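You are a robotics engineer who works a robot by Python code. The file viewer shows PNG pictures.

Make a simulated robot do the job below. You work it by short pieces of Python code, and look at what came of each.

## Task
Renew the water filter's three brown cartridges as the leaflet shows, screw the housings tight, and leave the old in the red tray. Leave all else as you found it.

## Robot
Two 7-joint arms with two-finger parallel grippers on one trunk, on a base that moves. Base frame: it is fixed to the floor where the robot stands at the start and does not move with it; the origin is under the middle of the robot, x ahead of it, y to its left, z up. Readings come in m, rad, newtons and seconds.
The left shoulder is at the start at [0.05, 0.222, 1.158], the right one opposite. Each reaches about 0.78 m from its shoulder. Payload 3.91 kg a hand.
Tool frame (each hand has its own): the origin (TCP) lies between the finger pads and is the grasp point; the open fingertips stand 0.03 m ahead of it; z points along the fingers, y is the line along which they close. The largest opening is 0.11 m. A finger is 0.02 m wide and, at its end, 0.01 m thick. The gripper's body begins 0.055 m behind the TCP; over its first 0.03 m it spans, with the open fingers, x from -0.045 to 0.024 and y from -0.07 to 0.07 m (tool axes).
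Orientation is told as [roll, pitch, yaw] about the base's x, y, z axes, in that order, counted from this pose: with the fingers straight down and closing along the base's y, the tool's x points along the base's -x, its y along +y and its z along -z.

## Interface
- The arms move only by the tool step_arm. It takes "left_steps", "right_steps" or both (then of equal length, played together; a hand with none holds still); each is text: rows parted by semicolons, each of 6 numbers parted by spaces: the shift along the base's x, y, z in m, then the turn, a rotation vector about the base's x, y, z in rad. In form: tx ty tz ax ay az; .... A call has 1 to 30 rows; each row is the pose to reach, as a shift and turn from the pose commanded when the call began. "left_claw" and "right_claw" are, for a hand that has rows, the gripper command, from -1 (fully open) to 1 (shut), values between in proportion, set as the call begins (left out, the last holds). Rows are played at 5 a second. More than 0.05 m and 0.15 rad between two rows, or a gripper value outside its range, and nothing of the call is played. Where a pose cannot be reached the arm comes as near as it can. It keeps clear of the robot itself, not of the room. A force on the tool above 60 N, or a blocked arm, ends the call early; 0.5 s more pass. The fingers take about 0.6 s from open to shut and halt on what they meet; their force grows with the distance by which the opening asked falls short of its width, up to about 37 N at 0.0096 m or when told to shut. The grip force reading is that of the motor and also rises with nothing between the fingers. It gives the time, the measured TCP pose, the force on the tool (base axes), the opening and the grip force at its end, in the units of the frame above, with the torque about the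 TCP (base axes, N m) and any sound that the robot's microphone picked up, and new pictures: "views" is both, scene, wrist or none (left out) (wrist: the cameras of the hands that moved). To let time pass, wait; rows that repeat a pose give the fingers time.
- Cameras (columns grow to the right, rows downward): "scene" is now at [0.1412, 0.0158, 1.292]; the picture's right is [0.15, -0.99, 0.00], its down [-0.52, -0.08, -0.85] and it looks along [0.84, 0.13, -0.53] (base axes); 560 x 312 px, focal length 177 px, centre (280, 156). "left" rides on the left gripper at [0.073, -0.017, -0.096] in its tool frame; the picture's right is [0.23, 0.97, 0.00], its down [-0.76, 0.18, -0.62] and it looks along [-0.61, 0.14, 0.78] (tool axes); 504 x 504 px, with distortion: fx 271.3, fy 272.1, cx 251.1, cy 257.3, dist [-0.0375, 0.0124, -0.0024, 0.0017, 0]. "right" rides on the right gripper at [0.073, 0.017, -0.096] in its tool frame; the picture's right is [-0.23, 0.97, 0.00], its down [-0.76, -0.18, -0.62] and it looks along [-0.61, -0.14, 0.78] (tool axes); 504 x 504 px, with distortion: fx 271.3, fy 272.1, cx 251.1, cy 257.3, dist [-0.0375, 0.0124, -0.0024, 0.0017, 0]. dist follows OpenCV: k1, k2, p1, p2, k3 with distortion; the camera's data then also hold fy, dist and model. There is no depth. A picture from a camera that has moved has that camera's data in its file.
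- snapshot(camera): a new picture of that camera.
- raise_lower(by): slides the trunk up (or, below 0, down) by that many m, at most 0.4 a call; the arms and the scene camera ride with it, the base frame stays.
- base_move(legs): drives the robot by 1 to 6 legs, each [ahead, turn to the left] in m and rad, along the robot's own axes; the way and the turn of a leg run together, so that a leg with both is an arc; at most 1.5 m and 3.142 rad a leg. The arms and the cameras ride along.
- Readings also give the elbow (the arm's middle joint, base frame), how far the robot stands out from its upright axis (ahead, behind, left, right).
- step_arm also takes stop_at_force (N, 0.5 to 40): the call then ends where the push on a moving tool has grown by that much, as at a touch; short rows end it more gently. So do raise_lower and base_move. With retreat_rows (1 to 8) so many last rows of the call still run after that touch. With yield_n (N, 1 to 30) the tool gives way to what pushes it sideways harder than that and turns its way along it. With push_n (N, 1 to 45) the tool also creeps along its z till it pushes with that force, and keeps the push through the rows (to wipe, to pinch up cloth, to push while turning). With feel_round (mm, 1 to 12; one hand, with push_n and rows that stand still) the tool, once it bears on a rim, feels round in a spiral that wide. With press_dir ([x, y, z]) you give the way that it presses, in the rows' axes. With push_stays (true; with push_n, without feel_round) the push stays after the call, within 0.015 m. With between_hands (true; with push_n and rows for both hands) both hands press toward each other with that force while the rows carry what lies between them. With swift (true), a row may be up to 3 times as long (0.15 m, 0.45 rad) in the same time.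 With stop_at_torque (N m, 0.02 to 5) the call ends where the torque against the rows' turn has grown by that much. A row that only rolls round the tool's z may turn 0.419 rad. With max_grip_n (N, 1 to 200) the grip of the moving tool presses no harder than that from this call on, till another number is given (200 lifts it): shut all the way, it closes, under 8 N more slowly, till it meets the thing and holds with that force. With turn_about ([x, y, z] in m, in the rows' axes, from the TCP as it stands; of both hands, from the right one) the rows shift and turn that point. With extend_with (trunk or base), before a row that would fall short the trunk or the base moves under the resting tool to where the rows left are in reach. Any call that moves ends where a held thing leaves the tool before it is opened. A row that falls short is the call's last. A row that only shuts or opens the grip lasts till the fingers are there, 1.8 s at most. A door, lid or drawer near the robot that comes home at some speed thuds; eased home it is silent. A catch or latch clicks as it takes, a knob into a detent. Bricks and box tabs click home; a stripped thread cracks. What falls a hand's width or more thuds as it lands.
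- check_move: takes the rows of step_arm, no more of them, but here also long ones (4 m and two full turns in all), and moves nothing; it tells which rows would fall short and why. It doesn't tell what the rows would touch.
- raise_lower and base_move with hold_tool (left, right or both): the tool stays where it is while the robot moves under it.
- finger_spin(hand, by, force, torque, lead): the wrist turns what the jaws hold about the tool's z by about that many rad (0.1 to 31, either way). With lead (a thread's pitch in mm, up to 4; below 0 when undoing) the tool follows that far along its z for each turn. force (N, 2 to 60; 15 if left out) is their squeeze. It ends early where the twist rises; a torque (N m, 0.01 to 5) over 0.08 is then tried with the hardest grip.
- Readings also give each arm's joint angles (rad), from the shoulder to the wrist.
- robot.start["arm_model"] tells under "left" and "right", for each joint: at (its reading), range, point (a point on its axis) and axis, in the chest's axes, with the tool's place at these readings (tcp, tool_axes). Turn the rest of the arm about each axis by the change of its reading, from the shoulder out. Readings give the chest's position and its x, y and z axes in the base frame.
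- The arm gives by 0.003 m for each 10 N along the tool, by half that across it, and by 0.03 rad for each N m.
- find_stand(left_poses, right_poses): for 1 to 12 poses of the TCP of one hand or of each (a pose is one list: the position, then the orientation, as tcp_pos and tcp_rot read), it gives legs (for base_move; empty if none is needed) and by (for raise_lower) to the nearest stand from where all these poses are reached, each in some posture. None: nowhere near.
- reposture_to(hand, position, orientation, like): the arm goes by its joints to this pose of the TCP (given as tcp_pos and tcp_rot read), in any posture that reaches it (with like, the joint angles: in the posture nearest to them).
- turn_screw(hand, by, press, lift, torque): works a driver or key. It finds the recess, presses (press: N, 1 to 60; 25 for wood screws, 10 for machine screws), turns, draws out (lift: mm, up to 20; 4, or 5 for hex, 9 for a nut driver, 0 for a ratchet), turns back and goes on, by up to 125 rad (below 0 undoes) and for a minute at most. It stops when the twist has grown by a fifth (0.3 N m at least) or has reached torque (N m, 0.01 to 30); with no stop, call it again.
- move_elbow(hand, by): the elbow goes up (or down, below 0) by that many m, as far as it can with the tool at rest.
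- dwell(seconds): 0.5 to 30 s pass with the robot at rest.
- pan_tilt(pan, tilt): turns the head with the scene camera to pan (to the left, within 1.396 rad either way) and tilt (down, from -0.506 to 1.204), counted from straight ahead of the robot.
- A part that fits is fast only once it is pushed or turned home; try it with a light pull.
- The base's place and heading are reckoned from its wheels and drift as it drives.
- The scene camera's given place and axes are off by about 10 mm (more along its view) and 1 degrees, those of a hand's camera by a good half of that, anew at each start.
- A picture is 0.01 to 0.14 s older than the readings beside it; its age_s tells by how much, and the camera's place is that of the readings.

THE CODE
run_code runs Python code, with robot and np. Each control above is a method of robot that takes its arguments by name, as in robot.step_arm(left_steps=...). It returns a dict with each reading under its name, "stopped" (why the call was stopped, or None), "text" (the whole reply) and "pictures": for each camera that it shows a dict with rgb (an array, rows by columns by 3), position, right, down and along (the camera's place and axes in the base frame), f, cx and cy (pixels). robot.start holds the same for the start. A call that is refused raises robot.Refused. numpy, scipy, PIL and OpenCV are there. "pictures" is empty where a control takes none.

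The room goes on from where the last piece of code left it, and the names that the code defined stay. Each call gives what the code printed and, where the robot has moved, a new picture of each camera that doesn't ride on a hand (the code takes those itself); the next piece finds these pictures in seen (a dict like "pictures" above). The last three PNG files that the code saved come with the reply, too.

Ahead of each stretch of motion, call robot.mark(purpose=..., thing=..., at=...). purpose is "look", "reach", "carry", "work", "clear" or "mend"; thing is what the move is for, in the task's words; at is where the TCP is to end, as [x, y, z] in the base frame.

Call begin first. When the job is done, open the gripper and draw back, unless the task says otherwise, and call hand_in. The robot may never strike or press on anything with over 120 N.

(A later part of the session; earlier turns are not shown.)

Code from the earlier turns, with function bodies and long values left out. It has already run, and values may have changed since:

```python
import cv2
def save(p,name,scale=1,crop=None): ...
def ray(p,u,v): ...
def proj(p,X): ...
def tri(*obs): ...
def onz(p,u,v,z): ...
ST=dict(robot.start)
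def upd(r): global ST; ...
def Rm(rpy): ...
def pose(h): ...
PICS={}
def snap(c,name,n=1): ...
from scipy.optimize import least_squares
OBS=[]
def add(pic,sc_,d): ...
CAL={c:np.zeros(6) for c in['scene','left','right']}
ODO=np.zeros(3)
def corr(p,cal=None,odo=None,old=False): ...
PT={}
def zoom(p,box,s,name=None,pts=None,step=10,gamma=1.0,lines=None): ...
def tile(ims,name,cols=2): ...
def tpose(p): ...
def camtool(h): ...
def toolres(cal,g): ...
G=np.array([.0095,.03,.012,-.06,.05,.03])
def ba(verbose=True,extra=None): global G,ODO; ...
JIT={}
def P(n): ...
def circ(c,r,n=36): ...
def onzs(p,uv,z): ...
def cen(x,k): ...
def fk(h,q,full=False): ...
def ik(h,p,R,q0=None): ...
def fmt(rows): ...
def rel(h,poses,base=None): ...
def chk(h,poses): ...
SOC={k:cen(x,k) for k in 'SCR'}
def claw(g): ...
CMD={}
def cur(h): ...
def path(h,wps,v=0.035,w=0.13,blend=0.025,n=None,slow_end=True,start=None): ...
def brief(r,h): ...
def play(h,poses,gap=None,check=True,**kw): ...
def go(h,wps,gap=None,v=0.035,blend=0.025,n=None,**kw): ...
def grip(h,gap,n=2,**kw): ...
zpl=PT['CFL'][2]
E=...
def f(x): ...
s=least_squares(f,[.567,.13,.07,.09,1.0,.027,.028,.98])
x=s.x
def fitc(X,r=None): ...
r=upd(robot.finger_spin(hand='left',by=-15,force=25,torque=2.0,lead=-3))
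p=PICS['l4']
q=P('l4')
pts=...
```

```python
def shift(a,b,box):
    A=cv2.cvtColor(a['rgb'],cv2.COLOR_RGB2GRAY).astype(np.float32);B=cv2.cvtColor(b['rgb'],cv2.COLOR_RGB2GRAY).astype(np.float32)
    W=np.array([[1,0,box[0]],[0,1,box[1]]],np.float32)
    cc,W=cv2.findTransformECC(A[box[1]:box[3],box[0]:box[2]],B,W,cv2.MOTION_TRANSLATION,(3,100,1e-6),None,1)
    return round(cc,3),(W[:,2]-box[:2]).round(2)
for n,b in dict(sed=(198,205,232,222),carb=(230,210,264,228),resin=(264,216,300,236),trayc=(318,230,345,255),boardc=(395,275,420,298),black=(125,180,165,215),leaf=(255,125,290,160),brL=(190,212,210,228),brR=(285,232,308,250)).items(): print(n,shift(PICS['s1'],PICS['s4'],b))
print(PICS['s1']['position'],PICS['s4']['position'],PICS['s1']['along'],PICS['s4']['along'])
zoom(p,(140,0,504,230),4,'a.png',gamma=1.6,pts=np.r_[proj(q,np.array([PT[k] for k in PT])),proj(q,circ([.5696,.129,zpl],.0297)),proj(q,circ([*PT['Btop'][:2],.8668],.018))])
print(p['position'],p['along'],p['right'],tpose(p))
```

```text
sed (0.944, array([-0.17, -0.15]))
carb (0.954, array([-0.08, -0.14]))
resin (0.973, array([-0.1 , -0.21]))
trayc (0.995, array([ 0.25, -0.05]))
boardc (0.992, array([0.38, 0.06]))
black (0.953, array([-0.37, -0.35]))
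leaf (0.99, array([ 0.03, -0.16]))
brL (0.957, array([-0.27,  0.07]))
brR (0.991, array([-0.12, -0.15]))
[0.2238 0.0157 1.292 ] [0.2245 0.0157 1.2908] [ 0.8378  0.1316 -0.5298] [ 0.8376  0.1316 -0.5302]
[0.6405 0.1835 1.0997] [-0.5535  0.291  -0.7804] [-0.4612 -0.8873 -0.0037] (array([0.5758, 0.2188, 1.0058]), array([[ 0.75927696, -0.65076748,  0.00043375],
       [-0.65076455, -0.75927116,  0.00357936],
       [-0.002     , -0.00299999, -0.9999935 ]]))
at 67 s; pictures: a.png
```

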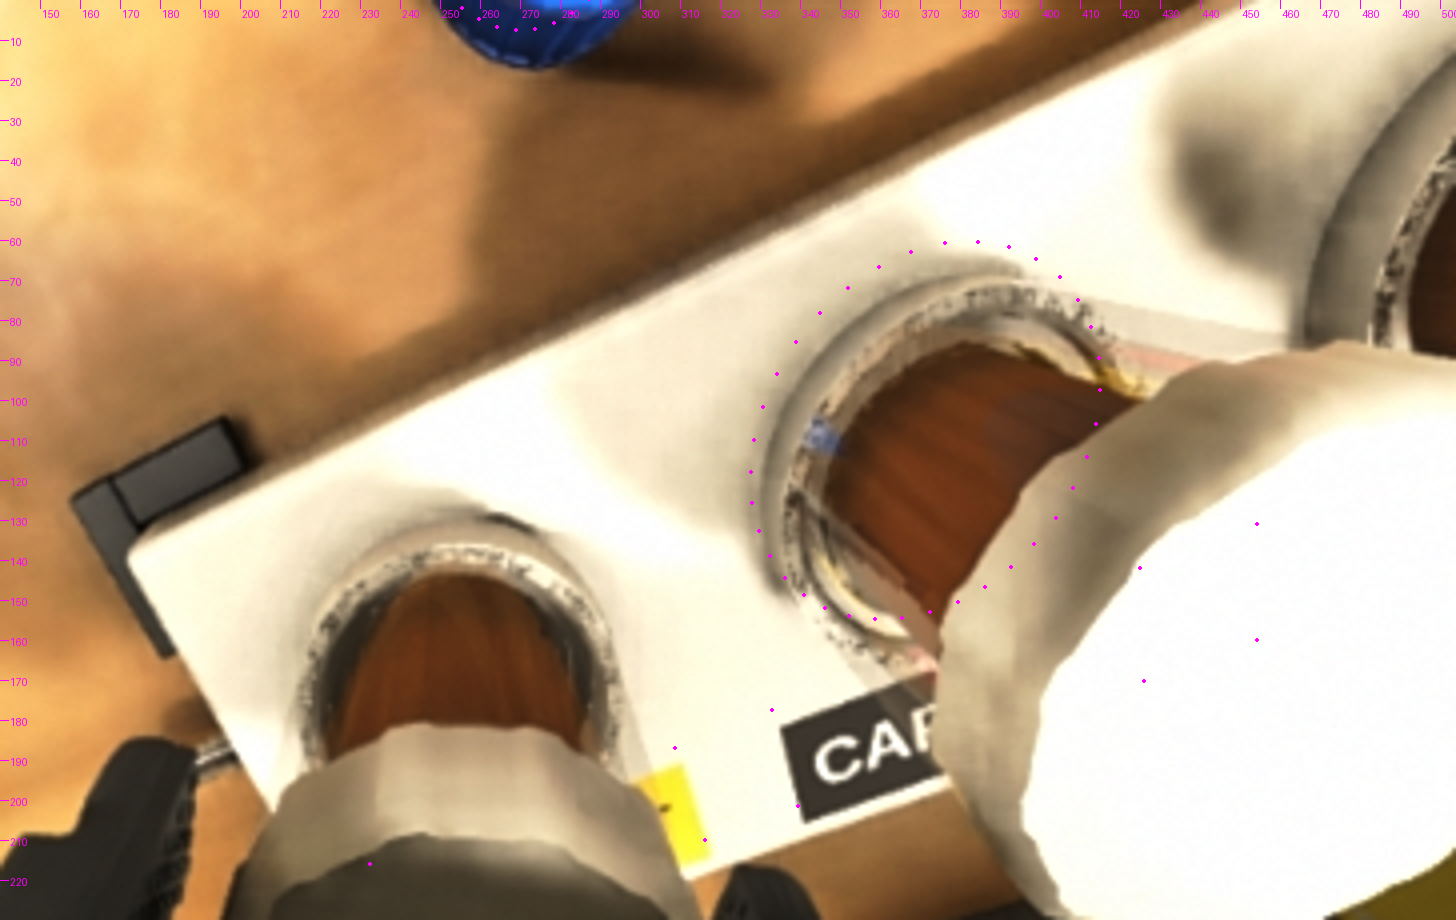

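```python
add('l4',1,dict(CFL=(334.8,181.5),CNL=(340.7,205.7),SFR=(310.5,190.7),SNR=(317.8,213.5)))
E+=[('l4','S','top2',pts),('l4','S','sock',[(222,146),(232,136),(243,130),(256,128),(268,129.5),(280,137)]),
('l4','C','sock',[(331,138),(330,120),(336,100),(348,84),(364,72),(383,68)]),('l4','R','sock',[(466,80),(467,62),(473,45),(485,28),(498,16)]),
('l4','B','base',[(250,3),(256,11),(265,16),(275,17),(286,13),(294,6)]),
('l2','B','base',[(183,182.5),(188,178.7),(194,178),(201,180.5),(206,185.5),(208,192)]),
('l2','B','ctop',[(166.3,217),(169,210),(174,206.3),(181,205.2),(189,207.5),(196,213),(199.8,221),(198,229),(192,233.5),(185,234.7),(176,232),(169,225.5)]),
('l2','Y','ctop',[(5.7,232),(9,226.5),(17,224),(27,227),(36,234),(41.5,243),(39,249.5),(31,252),(10,241.5)]),
('r1','Y','ctop',[(292.5,308),(295,302),(301,298.5),(308,297.6),(315,299.7),(319,305.5),(317,311),(312,314.5),(298,314.5)]),
('l2','K','ctop',[(440,176),(443,167),(452,157.5),(463,153),(474,153.5),(481,162),(478,172),(463,185),(452,188),(443,184)]),
('l2','K','base',[(407.2,152),(410,143),(418,135),(428,131.3)]),
('l0','K','ctop',[(334.8,309),(337,304),(343,300),(351,298.6),(359,300.5),(363,305),(361,311)])]
CP=np.array([.5696,.129,.0776,.0901,1.0023,.0273,.0297,.9781,1.011,.0185,.948,.669,.157,.741,-.041,.5426,.4377])
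def und(p,uv):
    uv=np.array(uv,float)
    if 'dist' in p:
        K=np.array([[p['f'],0,p['cx']],[0,p['fy'],p['cy']],[0,0,1]]);return cv2.undistortPoints(uv[:,None],K,np.array(p['dist']))[:,0]
    return (uv-[p['cx'],p['cy']])/p['f']
def onzs(p,uv,z):
    n=und(p,uv);d=p['along']+n[:,:1]*p['right']+n[:,1:]*p['down'];return p['position']+d*((z-p['position'][2])/d[:,2:])
def ccen(c,k): return cen(c,k) if k in 'SCR' else c[{'B':11,'Y':13,'K':15}[k]:][:2]
def ba(verbose=True):
    global ODO,G,CP
    names=sorted({o[1] for o in OBS}); names=[n for n in names if sum(o[1]==n for o in OBS)>1]
    obs=[o for o in OBS if o[1] in names]
    X0=[tri(*[(P(o[0]),o[2],o[3]) for o in obs if o[1]==n])[0] for n in names]
    pics=sorted({o[0] for o in obs}|{e[0] for e in E}); npc=len(pics);nc=len(CP)
    x0=np.r_[CAL['scene'],CAL['left'],CAL['right'],ODO,G,np.zeros(6*npc),CP,np.ravel(X0)]
    o1=27+6*npc;o0=o1+nc
    idx={n:i for i,n in enumerate(names)}
    grp={pn:[o for o in obs if o[0]==pn] for pn in pics}
    lab=[idx[n] for n in names if n[0] in 'RCS' and len(n)==3 and n[1] in 'NF'];bo=[idx[n] for n in names if n in('BNR','BNL','BFL')]
    def f(x,det=False):
        cal=dict(scene=x[:6],left=x[6:12],right=x[12:18]);odo=x[18:21];X=x[o0:].reshape(-1,3);J=x[27:o1].reshape(-1,6);c=x[o1:o0]
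        res=[];D_={};Q={};DE=[]
        for j,pn in enumerate(pics):
            q=Q[pn]=corr(PICS[pn],cal[PICS[pn]['cam']]+J[j],odo,pn in('s0','l0','r0'))
            g=grp[pn]
            if not g: continue
            e=proj(q,X[[idx[o[1]] for o in g]])-np.array([[o[2],o[3]] for o in g])
            D_[pn]=(g,e);res.append((e/np.array([[o[4]] for o in g])).ravel())
        zp=X[lab,2].mean();zb=X[bo,2].mean()
        for pn,k,w,uv in E:
            z,r=dict(top=(c[4],c[5]),top2=(c[8],c[5]),sock=(zp,c[6]),low=(c[7],c[5]),base=(zb,c[9]),ctop=(c[10],c[9]))[w]
            e=np.linalg.norm(onzs(Q[pn],uv,z)[:,:2]-ccen(c,k),axis=1)-r;DE.append((pn,k,w,(e*1000).round(1)))
            dist=np.linalg.norm(Q[pn]['position']-np.r_[ccen(c,k),z])
            res.append(e/np.hypot(dist/Q[pn]['f']*0.8,0.0007 if w in('top','top2','low') else 0))
        if det: return D_,DE
        res+=[x[:3]/[.007,.007,.012],x[3:6]/.012,x[6:9]/[.004,.004,.006],x[9:12]/.008,x[12:15]/[.004,.004,.006],x[15:18]/.008,odo/[.002,.002,.003],(J/[.0006,.0006,.0006,.001,.001,.001]).ravel()]
        res+=[(X[lab,2]-zp)/0.0003,(X[bo,2]-zb)/0.0005,toolres(cal,x[21:27])]
        return np.concatenate(res)
    s=least_squares(f,x0,loss='soft_l1',x_scale=0.01,max_nfev=30)
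    x=s.x
    CAL.update(scene=x[:6],left=x[6:12],right=x[12:18]);ODO=x[18:21];G=x[21:27];CP=x[o1:o0]
    for j,pn in enumerate(pics): JIT[pn]=x[27+6*j:33+6*j]
    sd=np.sqrt(np.diag(np.linalg.inv(s.jac.T@s.jac)))
    for n,i in idx.items(): PT[n]=x[o0+3*i:o0+3+3*i]
    if verbose:
        for i,c in enumerate(CAL): print(c,CAL[c].round(4),sd[6*i:6*i+6].round(4))
        print('odo',ODO.round(4),'G',G.round(4));print('tool res',toolres(CAL,G).round(1))
        print('CP',CP.round(4),sd[o1:o0].round(4));print({k:ccen(CP,k).round(4) for k in 'SCRBYK'},'zpl',PT['CFL'][2],'zb',PT['BNL'][2])
        D_,DE=f(x,True)
        for pn,(g,e) in D_.items(): print(pn,'rms',np.sqrt((e**2).mean()).round(2),(JIT[pn]*1000).round(1),[(o[1],ee.round(1).tolist()) for o,ee in zip(g,e) if np.abs(ee).max()>1])
        if verbose>1:
            for d in DE: print(*d)
ba(2)
```

```text
scene [ 0.0184 -0.0011  0.0158 -0.021   0.003   0.0157] [0.0022 0.0028 0.0017 0.0056 0.0036 0.0028]
left [-0.0009  0.0029 -0.0051  0.0041 -0.0085  0.0053] [0.0003 0.0007 0.0008 0.0023 0.0017 0.0016]
right [ 0.001  -0.0019  0.0052 -0.0025 -0.008   0.0068] [0.0003 0.0007 0.0008 0.0027 0.002  0.0015]
odo [0.0009 0.0004 0.0011] G [ 0.0094  0.03    0.023  -0.0625  0.0453  0.0248]
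tool res [ 0.2  0.9  1.4  0.3 -0.3  0.2  0.   1.  -0.1  0.2  0.  -0.3 -0.2 -0.1 -0.1 -0.3  0.  -0.3  0.   0.2 -1.  -0.6  0.5  0.  -0.1 -0.2 -0.1 -0.4  0.1  0.1  0.1
  0.8 -0.1  0. ]
CP [ 0.5679  0.129   0.0779  0.0898  1.0041  0.0276  0.0294  0.9801  1.0113  0.0199  0.9482  0.6681  0.1569  0.7397 -0.0406  0.5424  0.437 ] [0.0008 0.0005 0.0027 0.0003 0.0013 0.0002 0.0002 0.0014 0.0015 0.0002 0.0015 0.001  0.0006 0.0015 0.001  0.0009 0.0012]
{'S': array([0.5749, 0.2185]), 'C': array([0.5679, 0.129 ]), 'R': array([0.5609, 0.0395]), 'B': array([0.6681, 0.1569]), 'Y': array([ 0.7397, -0.0406]), 'K': array([0.5424, 0.437 ])} zpl 0.8954965448989586 zb 0.8686428048008333
l0 rms 0.4 [ 0.  -0.4 -0.   0.4 -0.2  0.4] []
l1 rms 0.35 [-0.1 -0.4 -0.   0.3 -0.4  0. ] []
l2 rms 0.29 [-0.5 -1.1 -0.3  0.2  0.4 -1. ] []
l3 rms 0.3 [ 0.6  0.5 -1.7 -0.2  0.1  0.2] []
l4 rms 0.2 [-0.5 -1.1 -1.8  0.3 -0.3  0.2] []
r0 rms 0.4 [ 0.5  0.8 -0.1 -0.7  0.2 -0.1] []
r1 rms 0.31 [-0.  -1.1  0.9  0.4 -0.3  0.1] []
s0 rms 0.61 [ 0.3 -0.1 -0.1  0.   0.2 -0.1] [('BFL', [-1.9, -0.3])]
s1 rms 0.37 [-0.2  0.1  0.2 -0.1 -0.2  0.2] [('Ktop', [0.2, 1.4])]
r0 R top [ 2.1  0.9  0.3  0.3 -0.5 -0.8 -1.9 -0.1 -0.1 -0.3  1.2]
r1 C top [-1.3  0.5  0.8  0.2 -0.3 -1.8 -0.4 -0.3 -1.7 -0.8]
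r1 C sock [-0.1 -0.2  0.3  1.1  0.1 -0.4]
l1 S sock [-1.2 -1.   0.1 -0.2 -0.8 -1.4]
l1 R sock [-0.7  0.5  1.2  0.8  0.1 -0.3]
l1 S low [ 1.4 -0.7 -1.  -0.5 -0.2]
r1 C low [ 0.1  0.6  0.1 -0.6  1.4]
r0 R low [0.1 0.4 0.9 0.2]
s1 S top [0.5 1.5 2.9 1.7]
s1 C top [-0.4  0.9  1.9  2. ]
s1 R top [0.4 0.9 0.7 0.8]
l2 S top [1.3 1.8 1.9 0.1 0.1 0.2 0.7 1. ]
l2 C top [-0.2  0.3  0.5  0.5  0.8  1.   1.9  2.3]
l2 R top [-0.7  0.4  0.1  1.1  3.7]
l2 S low [0.8 0.7 0.1 0.8 1.2]
l2 C low [ 0.1 -0.8 -0.4  0.4]
l2 R low [ 2.   1.5  0.4  0.1 -0.6 -1.4]
l2 S sock [-0.3 -0.1 -0.4 -0.4 -0.9]
l2 C sock [-0.   0.9  1.1  0.9 -0.5]
l2 R sock [0.6 0.5 0.9 0.7 0.1]
l3 S top [ 0.7 -0.3 -0.1 -1.1 -0.  -1.1 -0.1 -1.3 -0.4 -1.1  0.2 -1.8 -1.  -1.6 -1.5 -1.4]
l3 S low [ 0.9 -0.3  0.6 -0.6  0.7 -0.4  0.8]
l3 S sock [-0.2 -0.1 -0.2  0.   0.4 -0.   0.7]
l3 C sock [ 0.1  0.3  0.2 -0.3 -0.5 -0.3]
l4 S top2 [ 0.4 -0.2 -0.7 -1.5 -1.2  0.   0.5  0.2 -0.6  0.7  0.1 -1.1 -1.  -2.1 -1.4 -0.5  0.6  0.4]
l4 S sock [ 0.2 -0.5 -0.5 -0.5 -0.  -0.2]
l4 C sock [ 0.2 -0.2 -0.  -0.1  0.3 -0. ]
l4 R sock [-0.6  0.8  1.6  1.2  0.1]
l4 B base [-0.5 -0.1 -0.1 -0.1  0.   0.1]
l2 B base [-0.4  0.1  0.2  0.1 -0.1 -0.4]
l2 B ctop [-0.4 -0.1  0.2  0.2 -0.2 -0.3  0.1  0.4  0.1  0.1 -0.5 -0.8]
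l2 Y ctop [1.2 0.5 1.7 1.6 0.6 0.8 0.5 1.4 1.8]
r1 Y ctop [ 0.2  0.6  0.7  0.4 -0.1  0.4  1.7  2.4  0.9]
l2 K ctop [-0.   0.5  0.3 -0.8 -1.1 -0.   0.  -0.8 -0.6 -1. ]
l2 K base [-0.7 -0.2 -0.3  0. ]
l0 K ctop [-1.5 -0.3  0.3 -0.3 -0.8 -0.3 -0.5]
at 67 s; pictures: none, as the robot has not moved
```

```python
r=upd(robot.finger_spin(hand='left',by=-15,force=25,torque=2.0,lead=-3));CMD.pop('left',None)
brief(r,'left')
snap('left','l5',2);save(PICS['l5'],'l.png',2)
snap('scene','s5',2);zoom(PICS['s5'],(150,110,340,260),6,'s.png',step=0)
```

```text
t 87.6 left pos [0.5757, 0.2173, 1.0125] rot [-0.004, 0.0, -1.236] F [0.5, 1.0, -0.4] T [-0.01, -0.02, -0.04] gap 0.0586 gf 22.8 q [1.414, 0.717, -1.194, 1.557, -1.695, 1.841, 2.705] stopped: it has come off its thread and is still held
   >> ['fingers rolled: -5.76', 'strokes: 3', 'stopped: it has come off its thread and is still held']
at 88 s; pictures: scene, l.png, s.png
```

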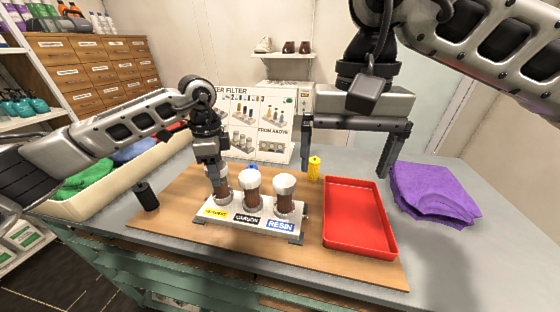

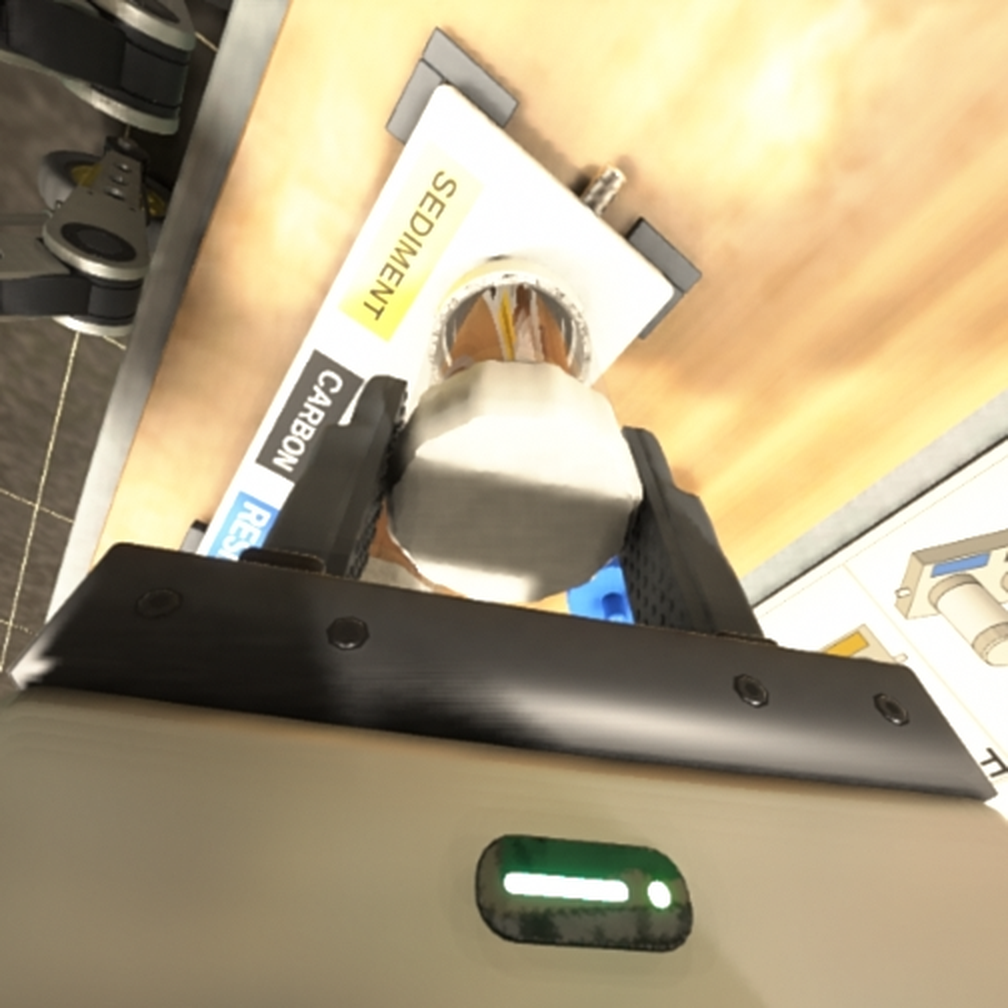

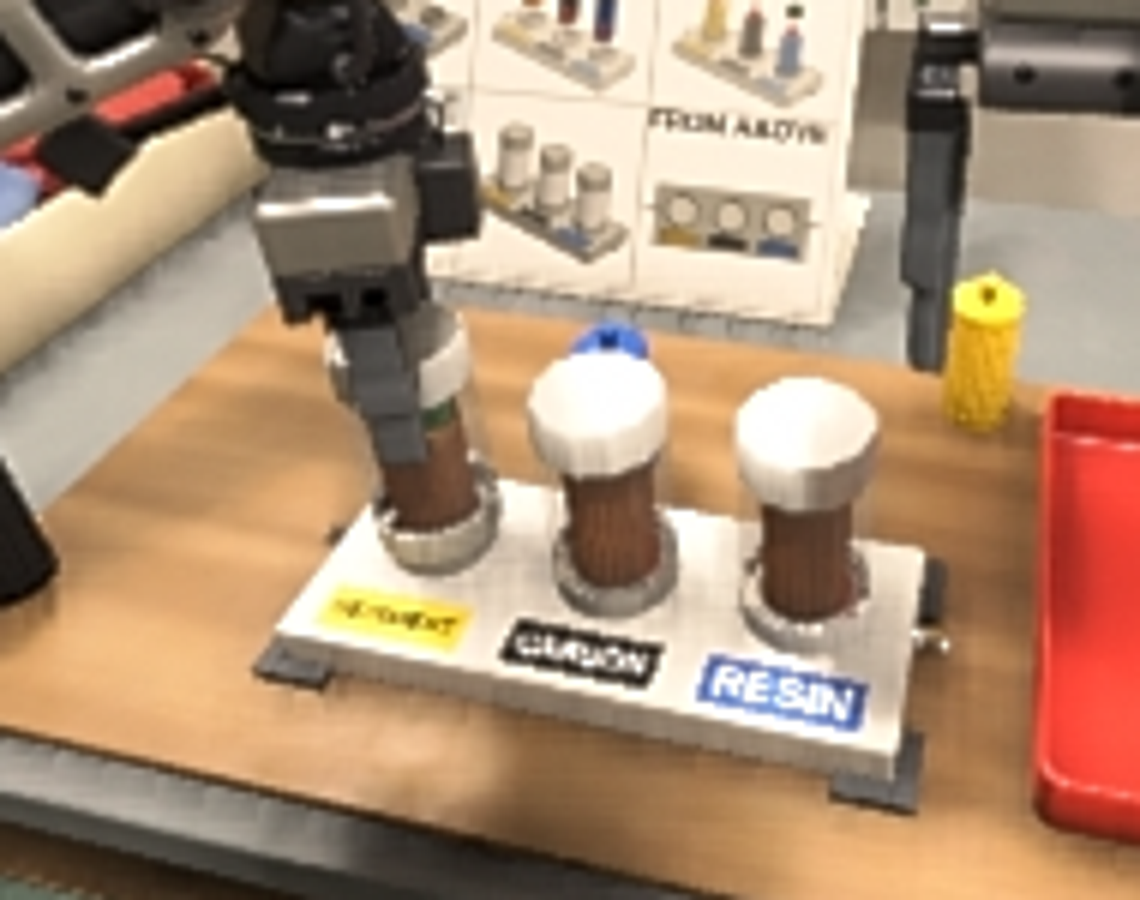

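```python
def Y(a): return Rm([0,0,a])
HOFF={'S':(pose('left')[0].copy(),ST['left_tcp_rot'],'left')}
p0,R_=pose('left');y0=ST['left_tcp_rot'][2]
HP={'S':np.array([0.655,0.405]),'C':np.array([0.66,0.305])}
robot.mark(purpose='carry',thing='sediment housing',at=[*HP['S'],0.97])
wps=[(p0+[0,0,0.05],Y(y0)),(p0+[0,0,0.125],Y(y0-0.15)),(np.r_[HP['S'],1.10],Y(y0-1.5)),(np.r_[HP['S'],0.988],Y(y0-1.9))]
ps=path('left',wps,v=0.03,blend=0.02)
print(len(ps),[p.round(3).tolist() for p,_ in ps])
r=play('left',ps)
snap('left','l6',2);save(PICS['l6'],'l.png',2)
snap('scene','s6',2);zoom(PICS['s6'],(130,110,340,260),6,'s.png',step=10)
```

```text
21 [[0.576, 0.217, 1.027], [0.576, 0.217, 1.055], [0.576, 0.217, 1.083], [0.576, 0.217, 1.111], [0.577, 0.221, 1.132], [0.583, 0.235, 1.134], [0.591, 0.252, 1.13], [0.598, 0.269, 1.127], [0.605, 0.286, 1.124], [0.612, 0.303, 1.12], [0.619, 0.32, 1.117], [0.626, 0.337, 1.114], [0.634, 0.354, 1.11], [0.641, 0.371, 1.107], [0.648, 0.388, 1.103], [0.654, 0.402, 1.095], [0.655, 0.405, 1.071], [0.655, 0.405, 1.043], [0.655, 0.405, 1.015], [0.655, 0.405, 0.996], [0.655, 0.405, 0.988]]
t 92.1 left pos [0.6545, 0.4071, 0.9872] rot [0.004, 0.003, -3.131] F [-0.9, -0.7, -0.2] T [0.01, 0.03, -0.02] gap 0.0585 gf 36.2 q [1.637, 0.745, -1.634, 0.824, -1.518, 1.59, 0.087] stopped: None
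   >> ["left joints allow a turn about the tool's z of: [2.967, -2.793]"]
at 92 s; pictures: scene, l.png, s.png
```

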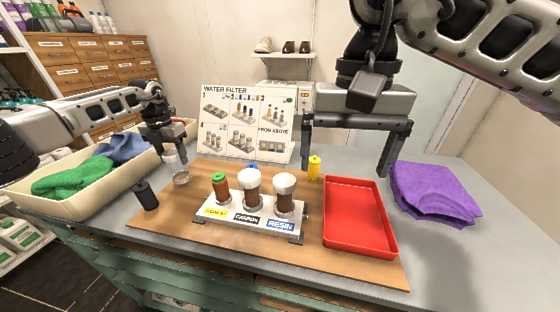

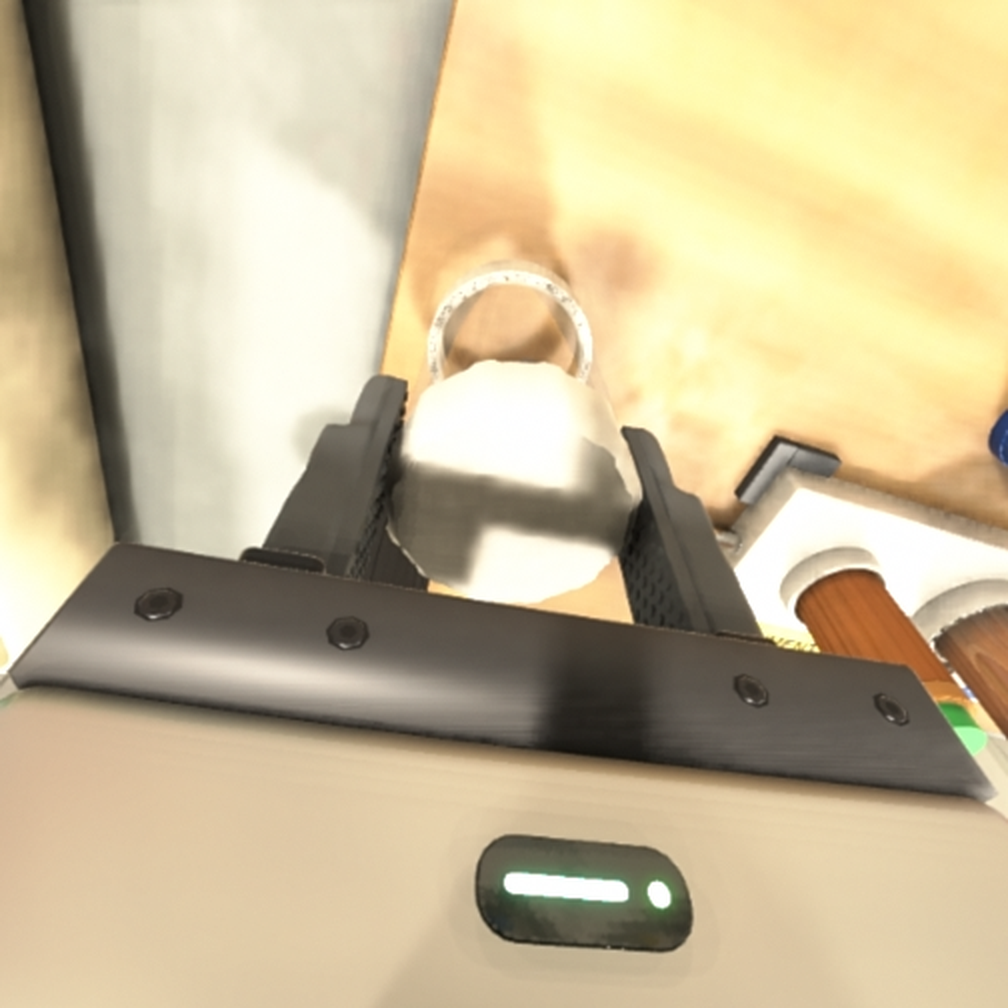

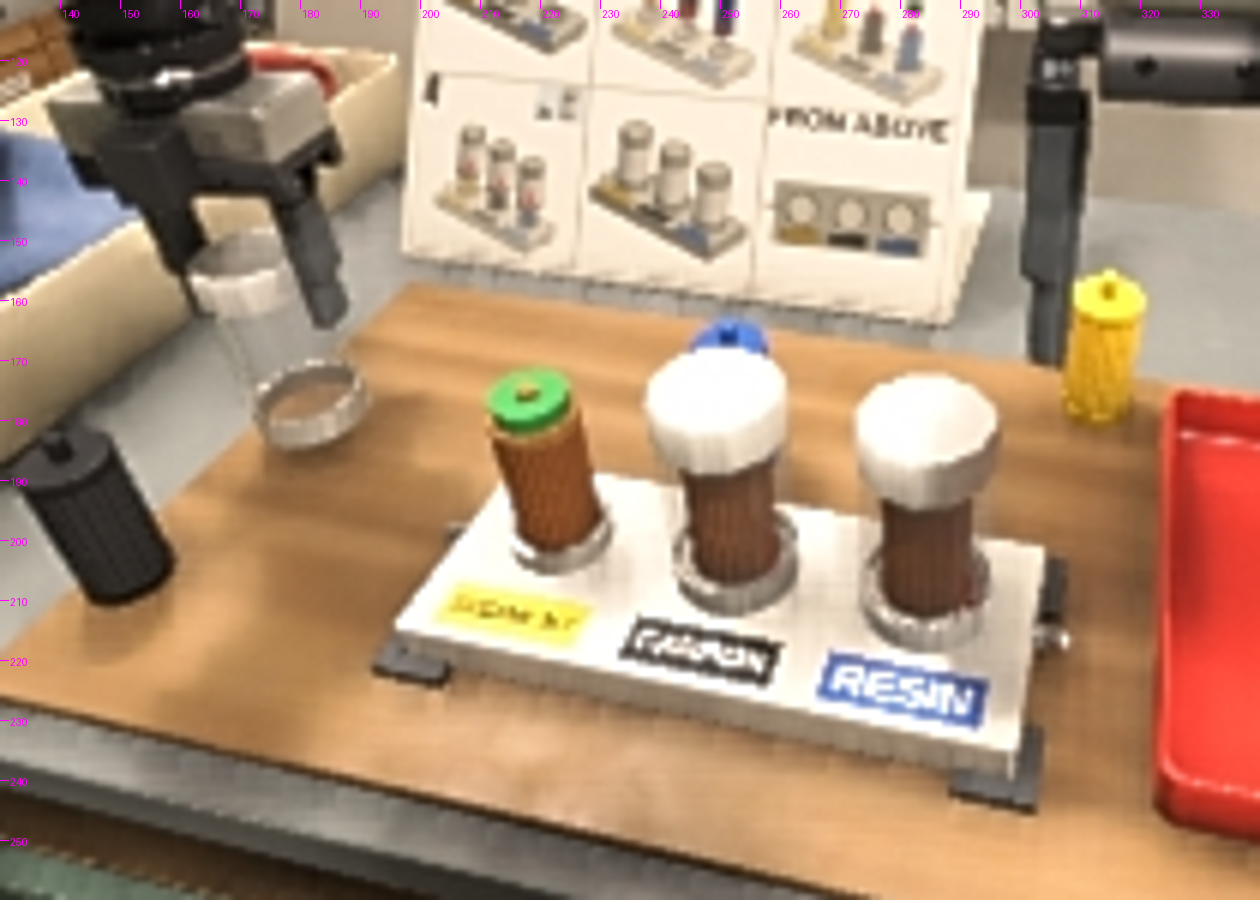

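```python
p0,R_=cur('left')
r=play('left',[(p0-[0,0,d],R_) for d in np.arange(0.004,0.0281,0.003)],stop_at_force=2.5)
```

```text
t 94.0 left pos [0.6545, 0.407, 0.9708] rot [0.002, 0.003, -3.129] F [0.0, 0.3, 0.3] T [-0.01, 0.01, 0.0] gap 0.0585 gf 36.2 q [1.606, 0.742, -1.634, 0.817, -1.522, 1.559, 0.084] stopped: stopped in row 7 (left hand): the force on the tool changed by as much as was asked; the commanded pose now lies on the row's line, as far along as the tool got
   >> ["left joints allow a turn about the tool's z of: [2.967, -2.793]", "stopped in row 7 (left hand): the force on the tool changed by as much as was asked; the commanded pose now lies on the row's line, as far along as the tool got"]
at 94 s; pictures: scene
```

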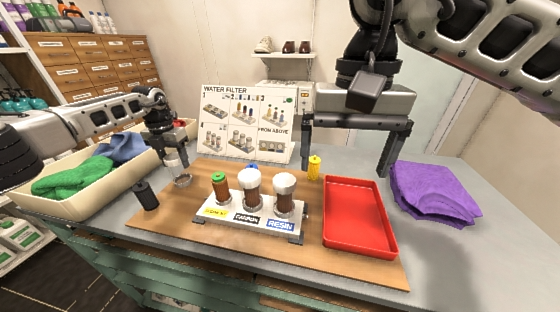

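```python
HSET={'S':(pose('left')[0].copy(),ST['left_tcp_rot'])}
SOC={'S':np.array([0.5753,0.2183]),'C':np.array([0.5683,0.1288]),'R':np.array([0.5613,0.0393])}
p0,R_=pose('left');y0=ST['left_tcp_rot'][2]%(2*np.pi)
robot.mark(purpose='clear',thing='sediment housing',at=(p0+[0,0,0.07]).tolist())
r=play('left',[(p0,R_)],gap=0.076,check=False)
robot.mark(purpose='reach',thing='carbon housing',at=[*SOC['C'],0.997])
r=go('left',[(p0+[0,0,0.085],Y(y0)),(np.r_[SOC['C'],1.075],Y(2.2)),(np.r_[SOC['C'],0.997],Y(2.2))],v=0.035,blend=0.025)
snap('left','l7',3);q=P('l7')
zoom(PICS['l7'],(0,0,504,330),3,'a.png',pts=np.r_[proj(q,circ([*SOC['C'],1.004],.0276)),proj(q,circ([*SOC['C'],.8955],.0294))],gamma=1.3)
```

```text
t 94.6 left pos [0.6545, 0.4069, 0.9707] rot [0.002, 0.003, -3.129] F [1.0, -0.2, 1.1] T [-0.01, 0.01, -0.01] gap 0.076 gf 0.1 q [1.606, 0.742, -1.634, 0.817, -1.522, 1.559, 0.086] stopped: None
   >> ["left joints allow a turn about the tool's z of: [2.967, -2.793]"]
t 98.1 left pos [0.5682, 0.1303, 0.9985] rot [-0.002, 0.0, 2.196] F [0.3, -0.9, -0.4] T [0.03, -0.03, 0.0] gap 0.076 gf 0.1 q [1.662, 0.552, -1.59, 1.555, -1.496, 1.6, 0.059] stopped: None
   >> ["left joints allow a turn about the tool's z of: [2.967, -2.967]"]
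at 98 s; pictures: scene, a.png
```

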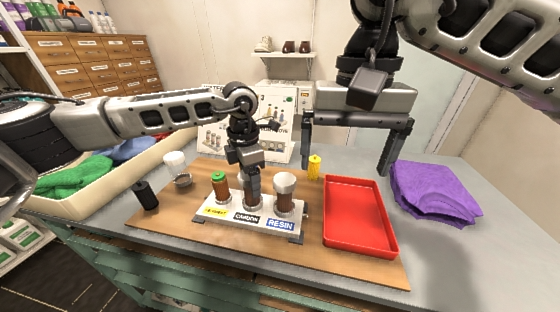

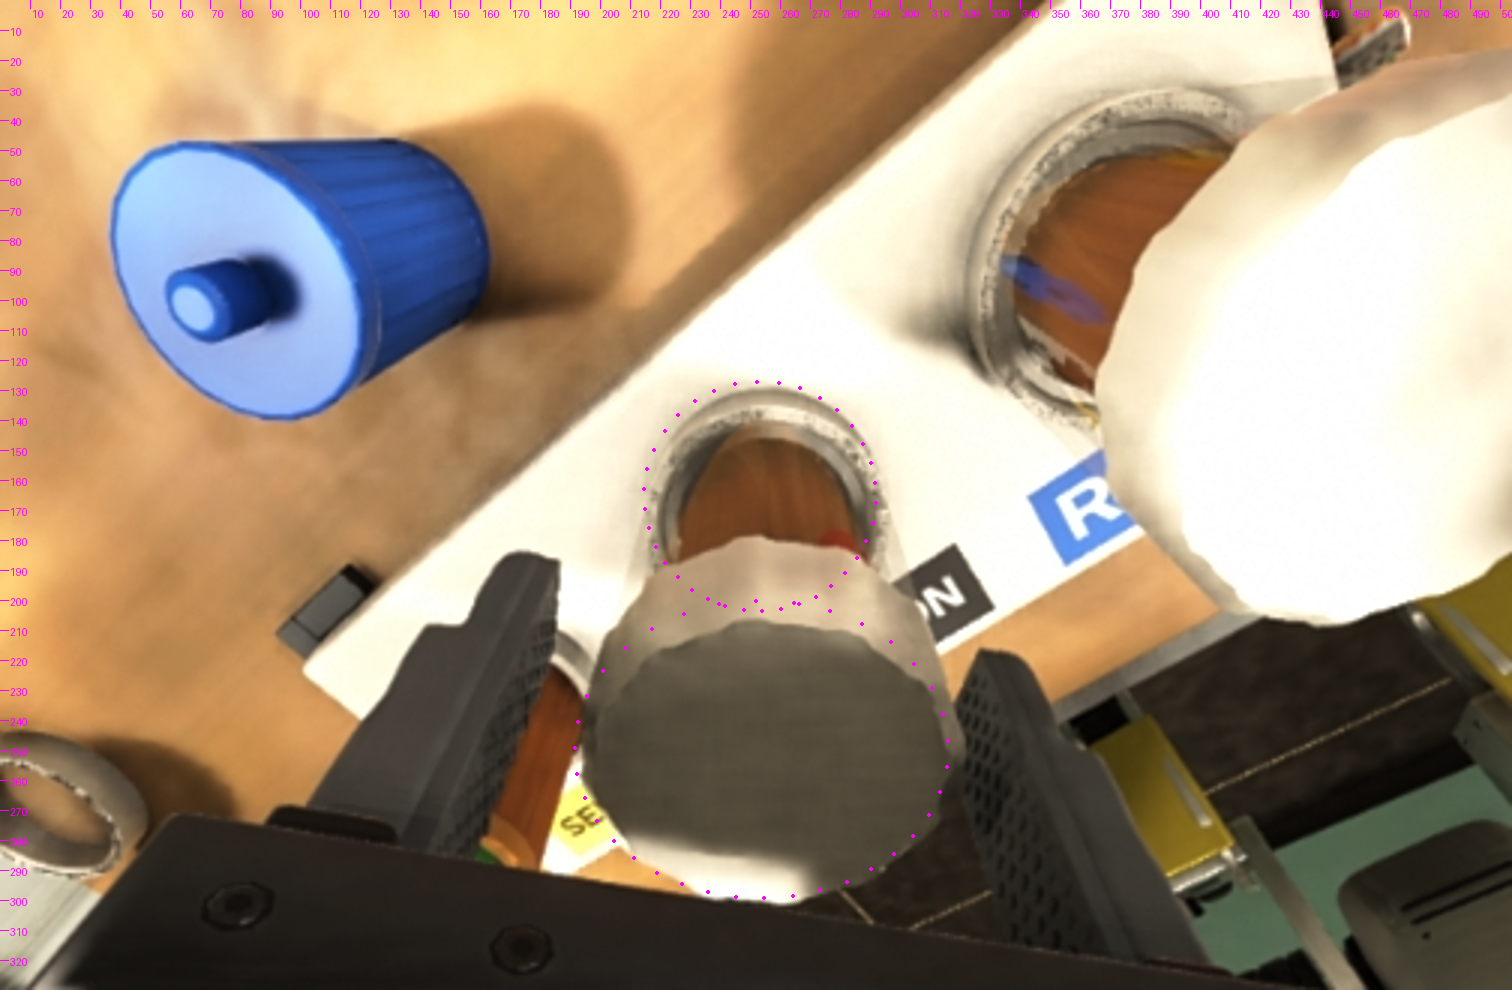

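```python
robot.mark(purpose='work',thing='carbon housing',at=[*SOC['C'],1.012])
r=upd(robot.finger_spin(hand='left',by=-24,force=25,torque=2.0,lead=-3));CMD.pop('left',None)
brief(r,'left')
snap('left','l8',2);save(PICS['l8'],'l.png',2)
```

```text
t 169.6 left pos [0.5678, 0.1288, 1.0054] rot [-0.006, -0.007, -1.472] F [0.2, -0.8, -0.6] T [0.0, -0.03, -0.02] gap 0.0735 gf 0.0 q [1.48, 0.529, -1.302, 1.545, -1.648, 1.789, 2.667] stopped: None
   >> ['fingers rolled: -18.326', 'strokes: 7']
at 170 s; pictures: scene, l.png
```

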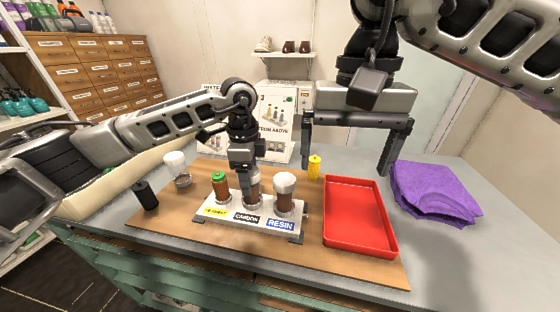

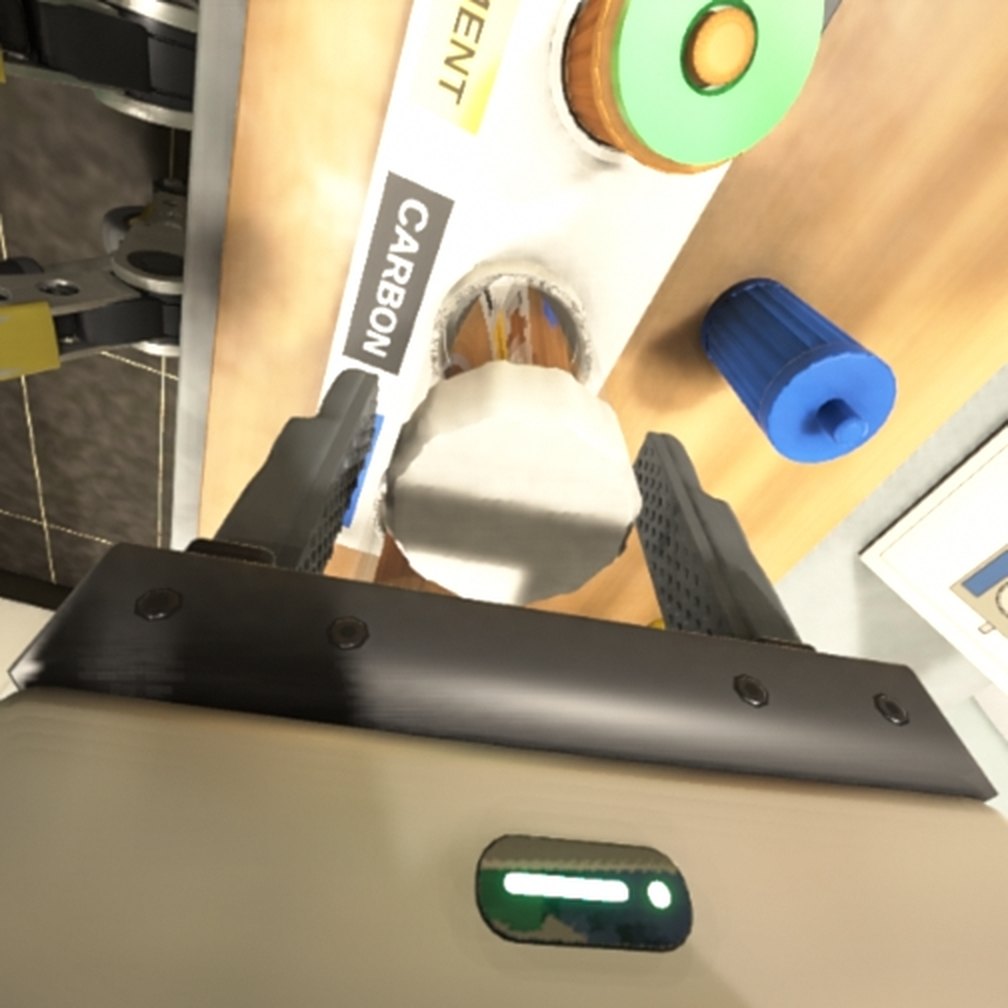

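```python
r=upd(robot.finger_spin(hand='left',by=-8,force=25,torque=2.0,lead=-3));CMD.pop('left',None)
brief(r,'left')
snap('left','l9',2);save(PICS['l9'],'l.png',2)
zoom(PICS['l8'],(260,0,430,110),8,'a.png',gamma=1.5)
```

```text
t 185.5 left pos [0.5694, 0.1305, 1.0121] rot [-0.006, -0.004, -1.476] F [-0.6, -0.4, -0.8] T [-0.06, 0.0, 0.02] gap 0.0582 gf 22.0 q [1.515, 0.532, -1.335, 1.539, -1.618, 1.777, 2.662] stopped: it has come off its thread and is still held
   >> ['fingers rolled: -3.142', 'strokes: 2', 'stopped: it has come off its thread and is still held']
at 185 s; pictures: scene, l.png, a.png
```

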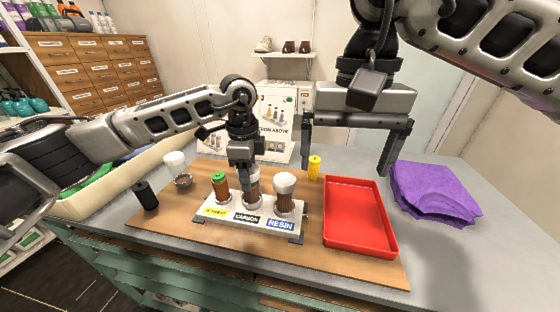

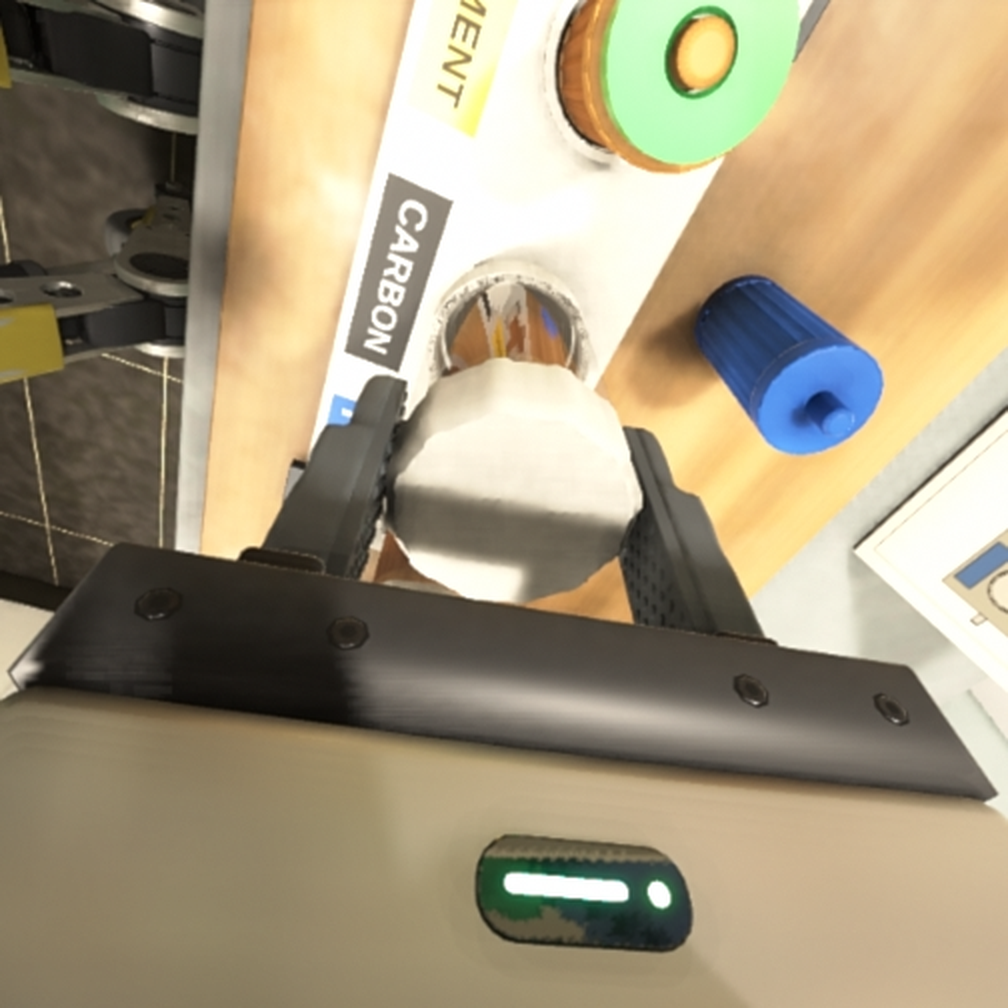

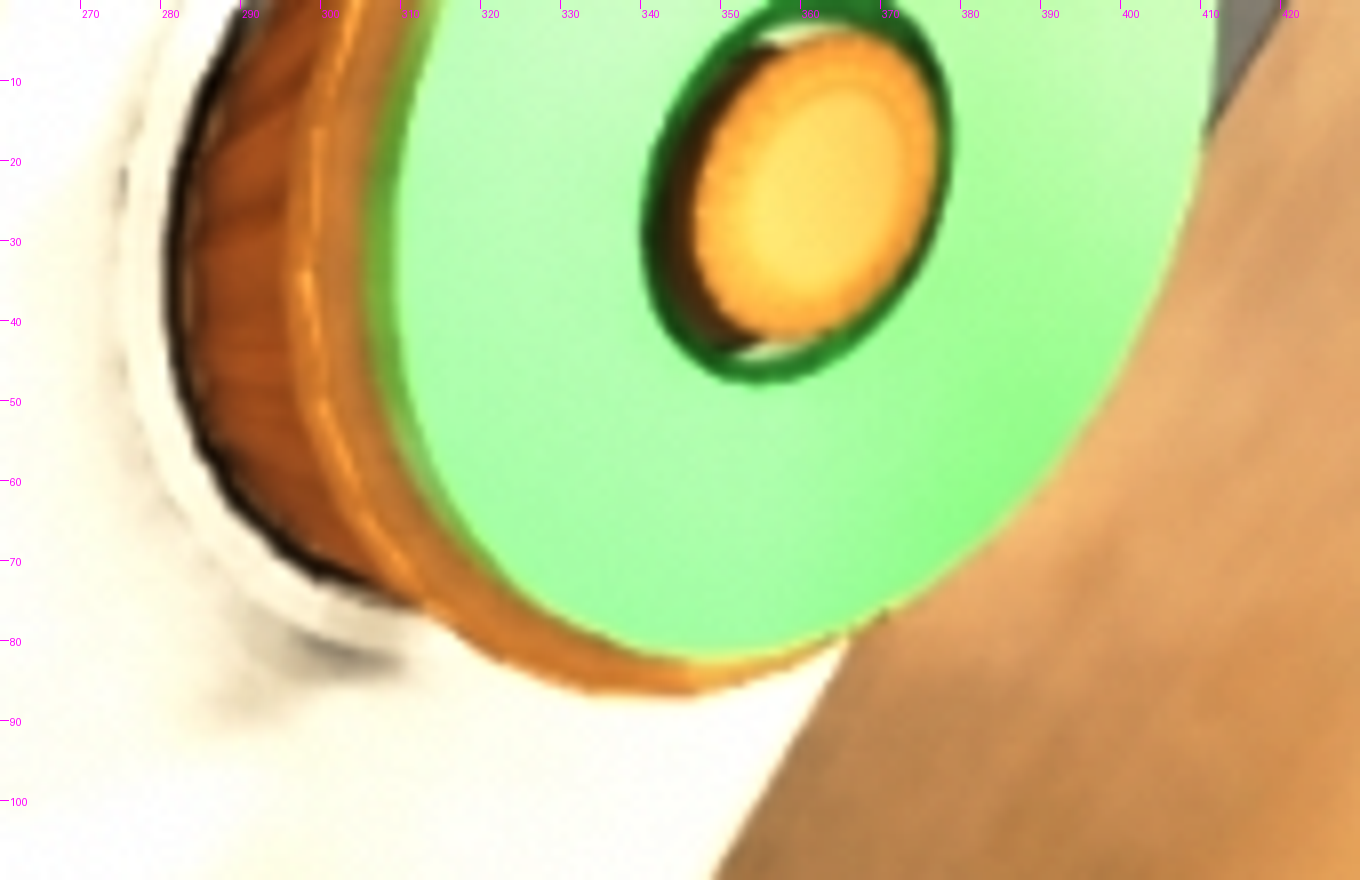

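```python
HOFF['C']=(pose('left')[0].copy(),ST['left_tcp_rot'],'left')
p0,R_=pose('left');y0=ST['left_tcp_rot'][2]%(2*np.pi)
HP['C']=np.array([0.66,0.300])
robot.mark(purpose='carry',thing='carbon housing',at=[*HP['C'],0.97])
wps=[(p0+[-0.0005,-0.0007,0.05],Y(y0)),(p0+[-0.0005,-0.0007,0.125],Y(y0-0.15)),(np.r_[HP['C'],1.125],Y(y0-1.3)),(np.r_[HP['C'],0.980],Y(np.pi))]
r=go('left',wps,v=0.03,blend=0.02)
p0,R_=cur('left')
r=play('left',[(p0-[0,0,d],R_) for d in np.arange(0.003,0.0181,0.003)],stop_at_force=2.5)
snap('left','l10',2);save(PICS['l10'],'l.png',2)
```

```text
t 189.8 left pos [0.6587, 0.2999, 0.9776] rot [0.005, 0.0, -3.141] F [-0.3, 0.8, -1.4] T [-0.01, -0.01, 0.02] gap 0.0584 gf 36.7 q [1.613, 0.642, -1.599, 1.007, -1.538, 1.585, 0.367] stopped: None
   >> ["left joints allow a turn about the tool's z of: [3.316, -2.618]"]
t 191.3 left pos [0.6598, 0.2999, 0.9704] rot [0.005, 0.0, -3.139] F [0.2, 0.7, 0.6] T [0.02, -0.02, -0.01] gap 0.0584 gf 36.0 q [1.599, 0.642, -1.6, 1.009, -1.541, 1.571, 0.368] stopped: stopped in row 5 (left hand): the force on the tool changed by as much as was asked; the commanded pose now lies on the row's line, as far along as the tool got
   >> ["left joints allow a turn about the tool's z of: [3.316, -2.618]", "stopped in row 5 (left hand): the force on the tool changed by as much as was asked; the commanded pose now lies on the row's line, as far along as the tool got"]
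at 191 s; pictures: scene, l.png
```

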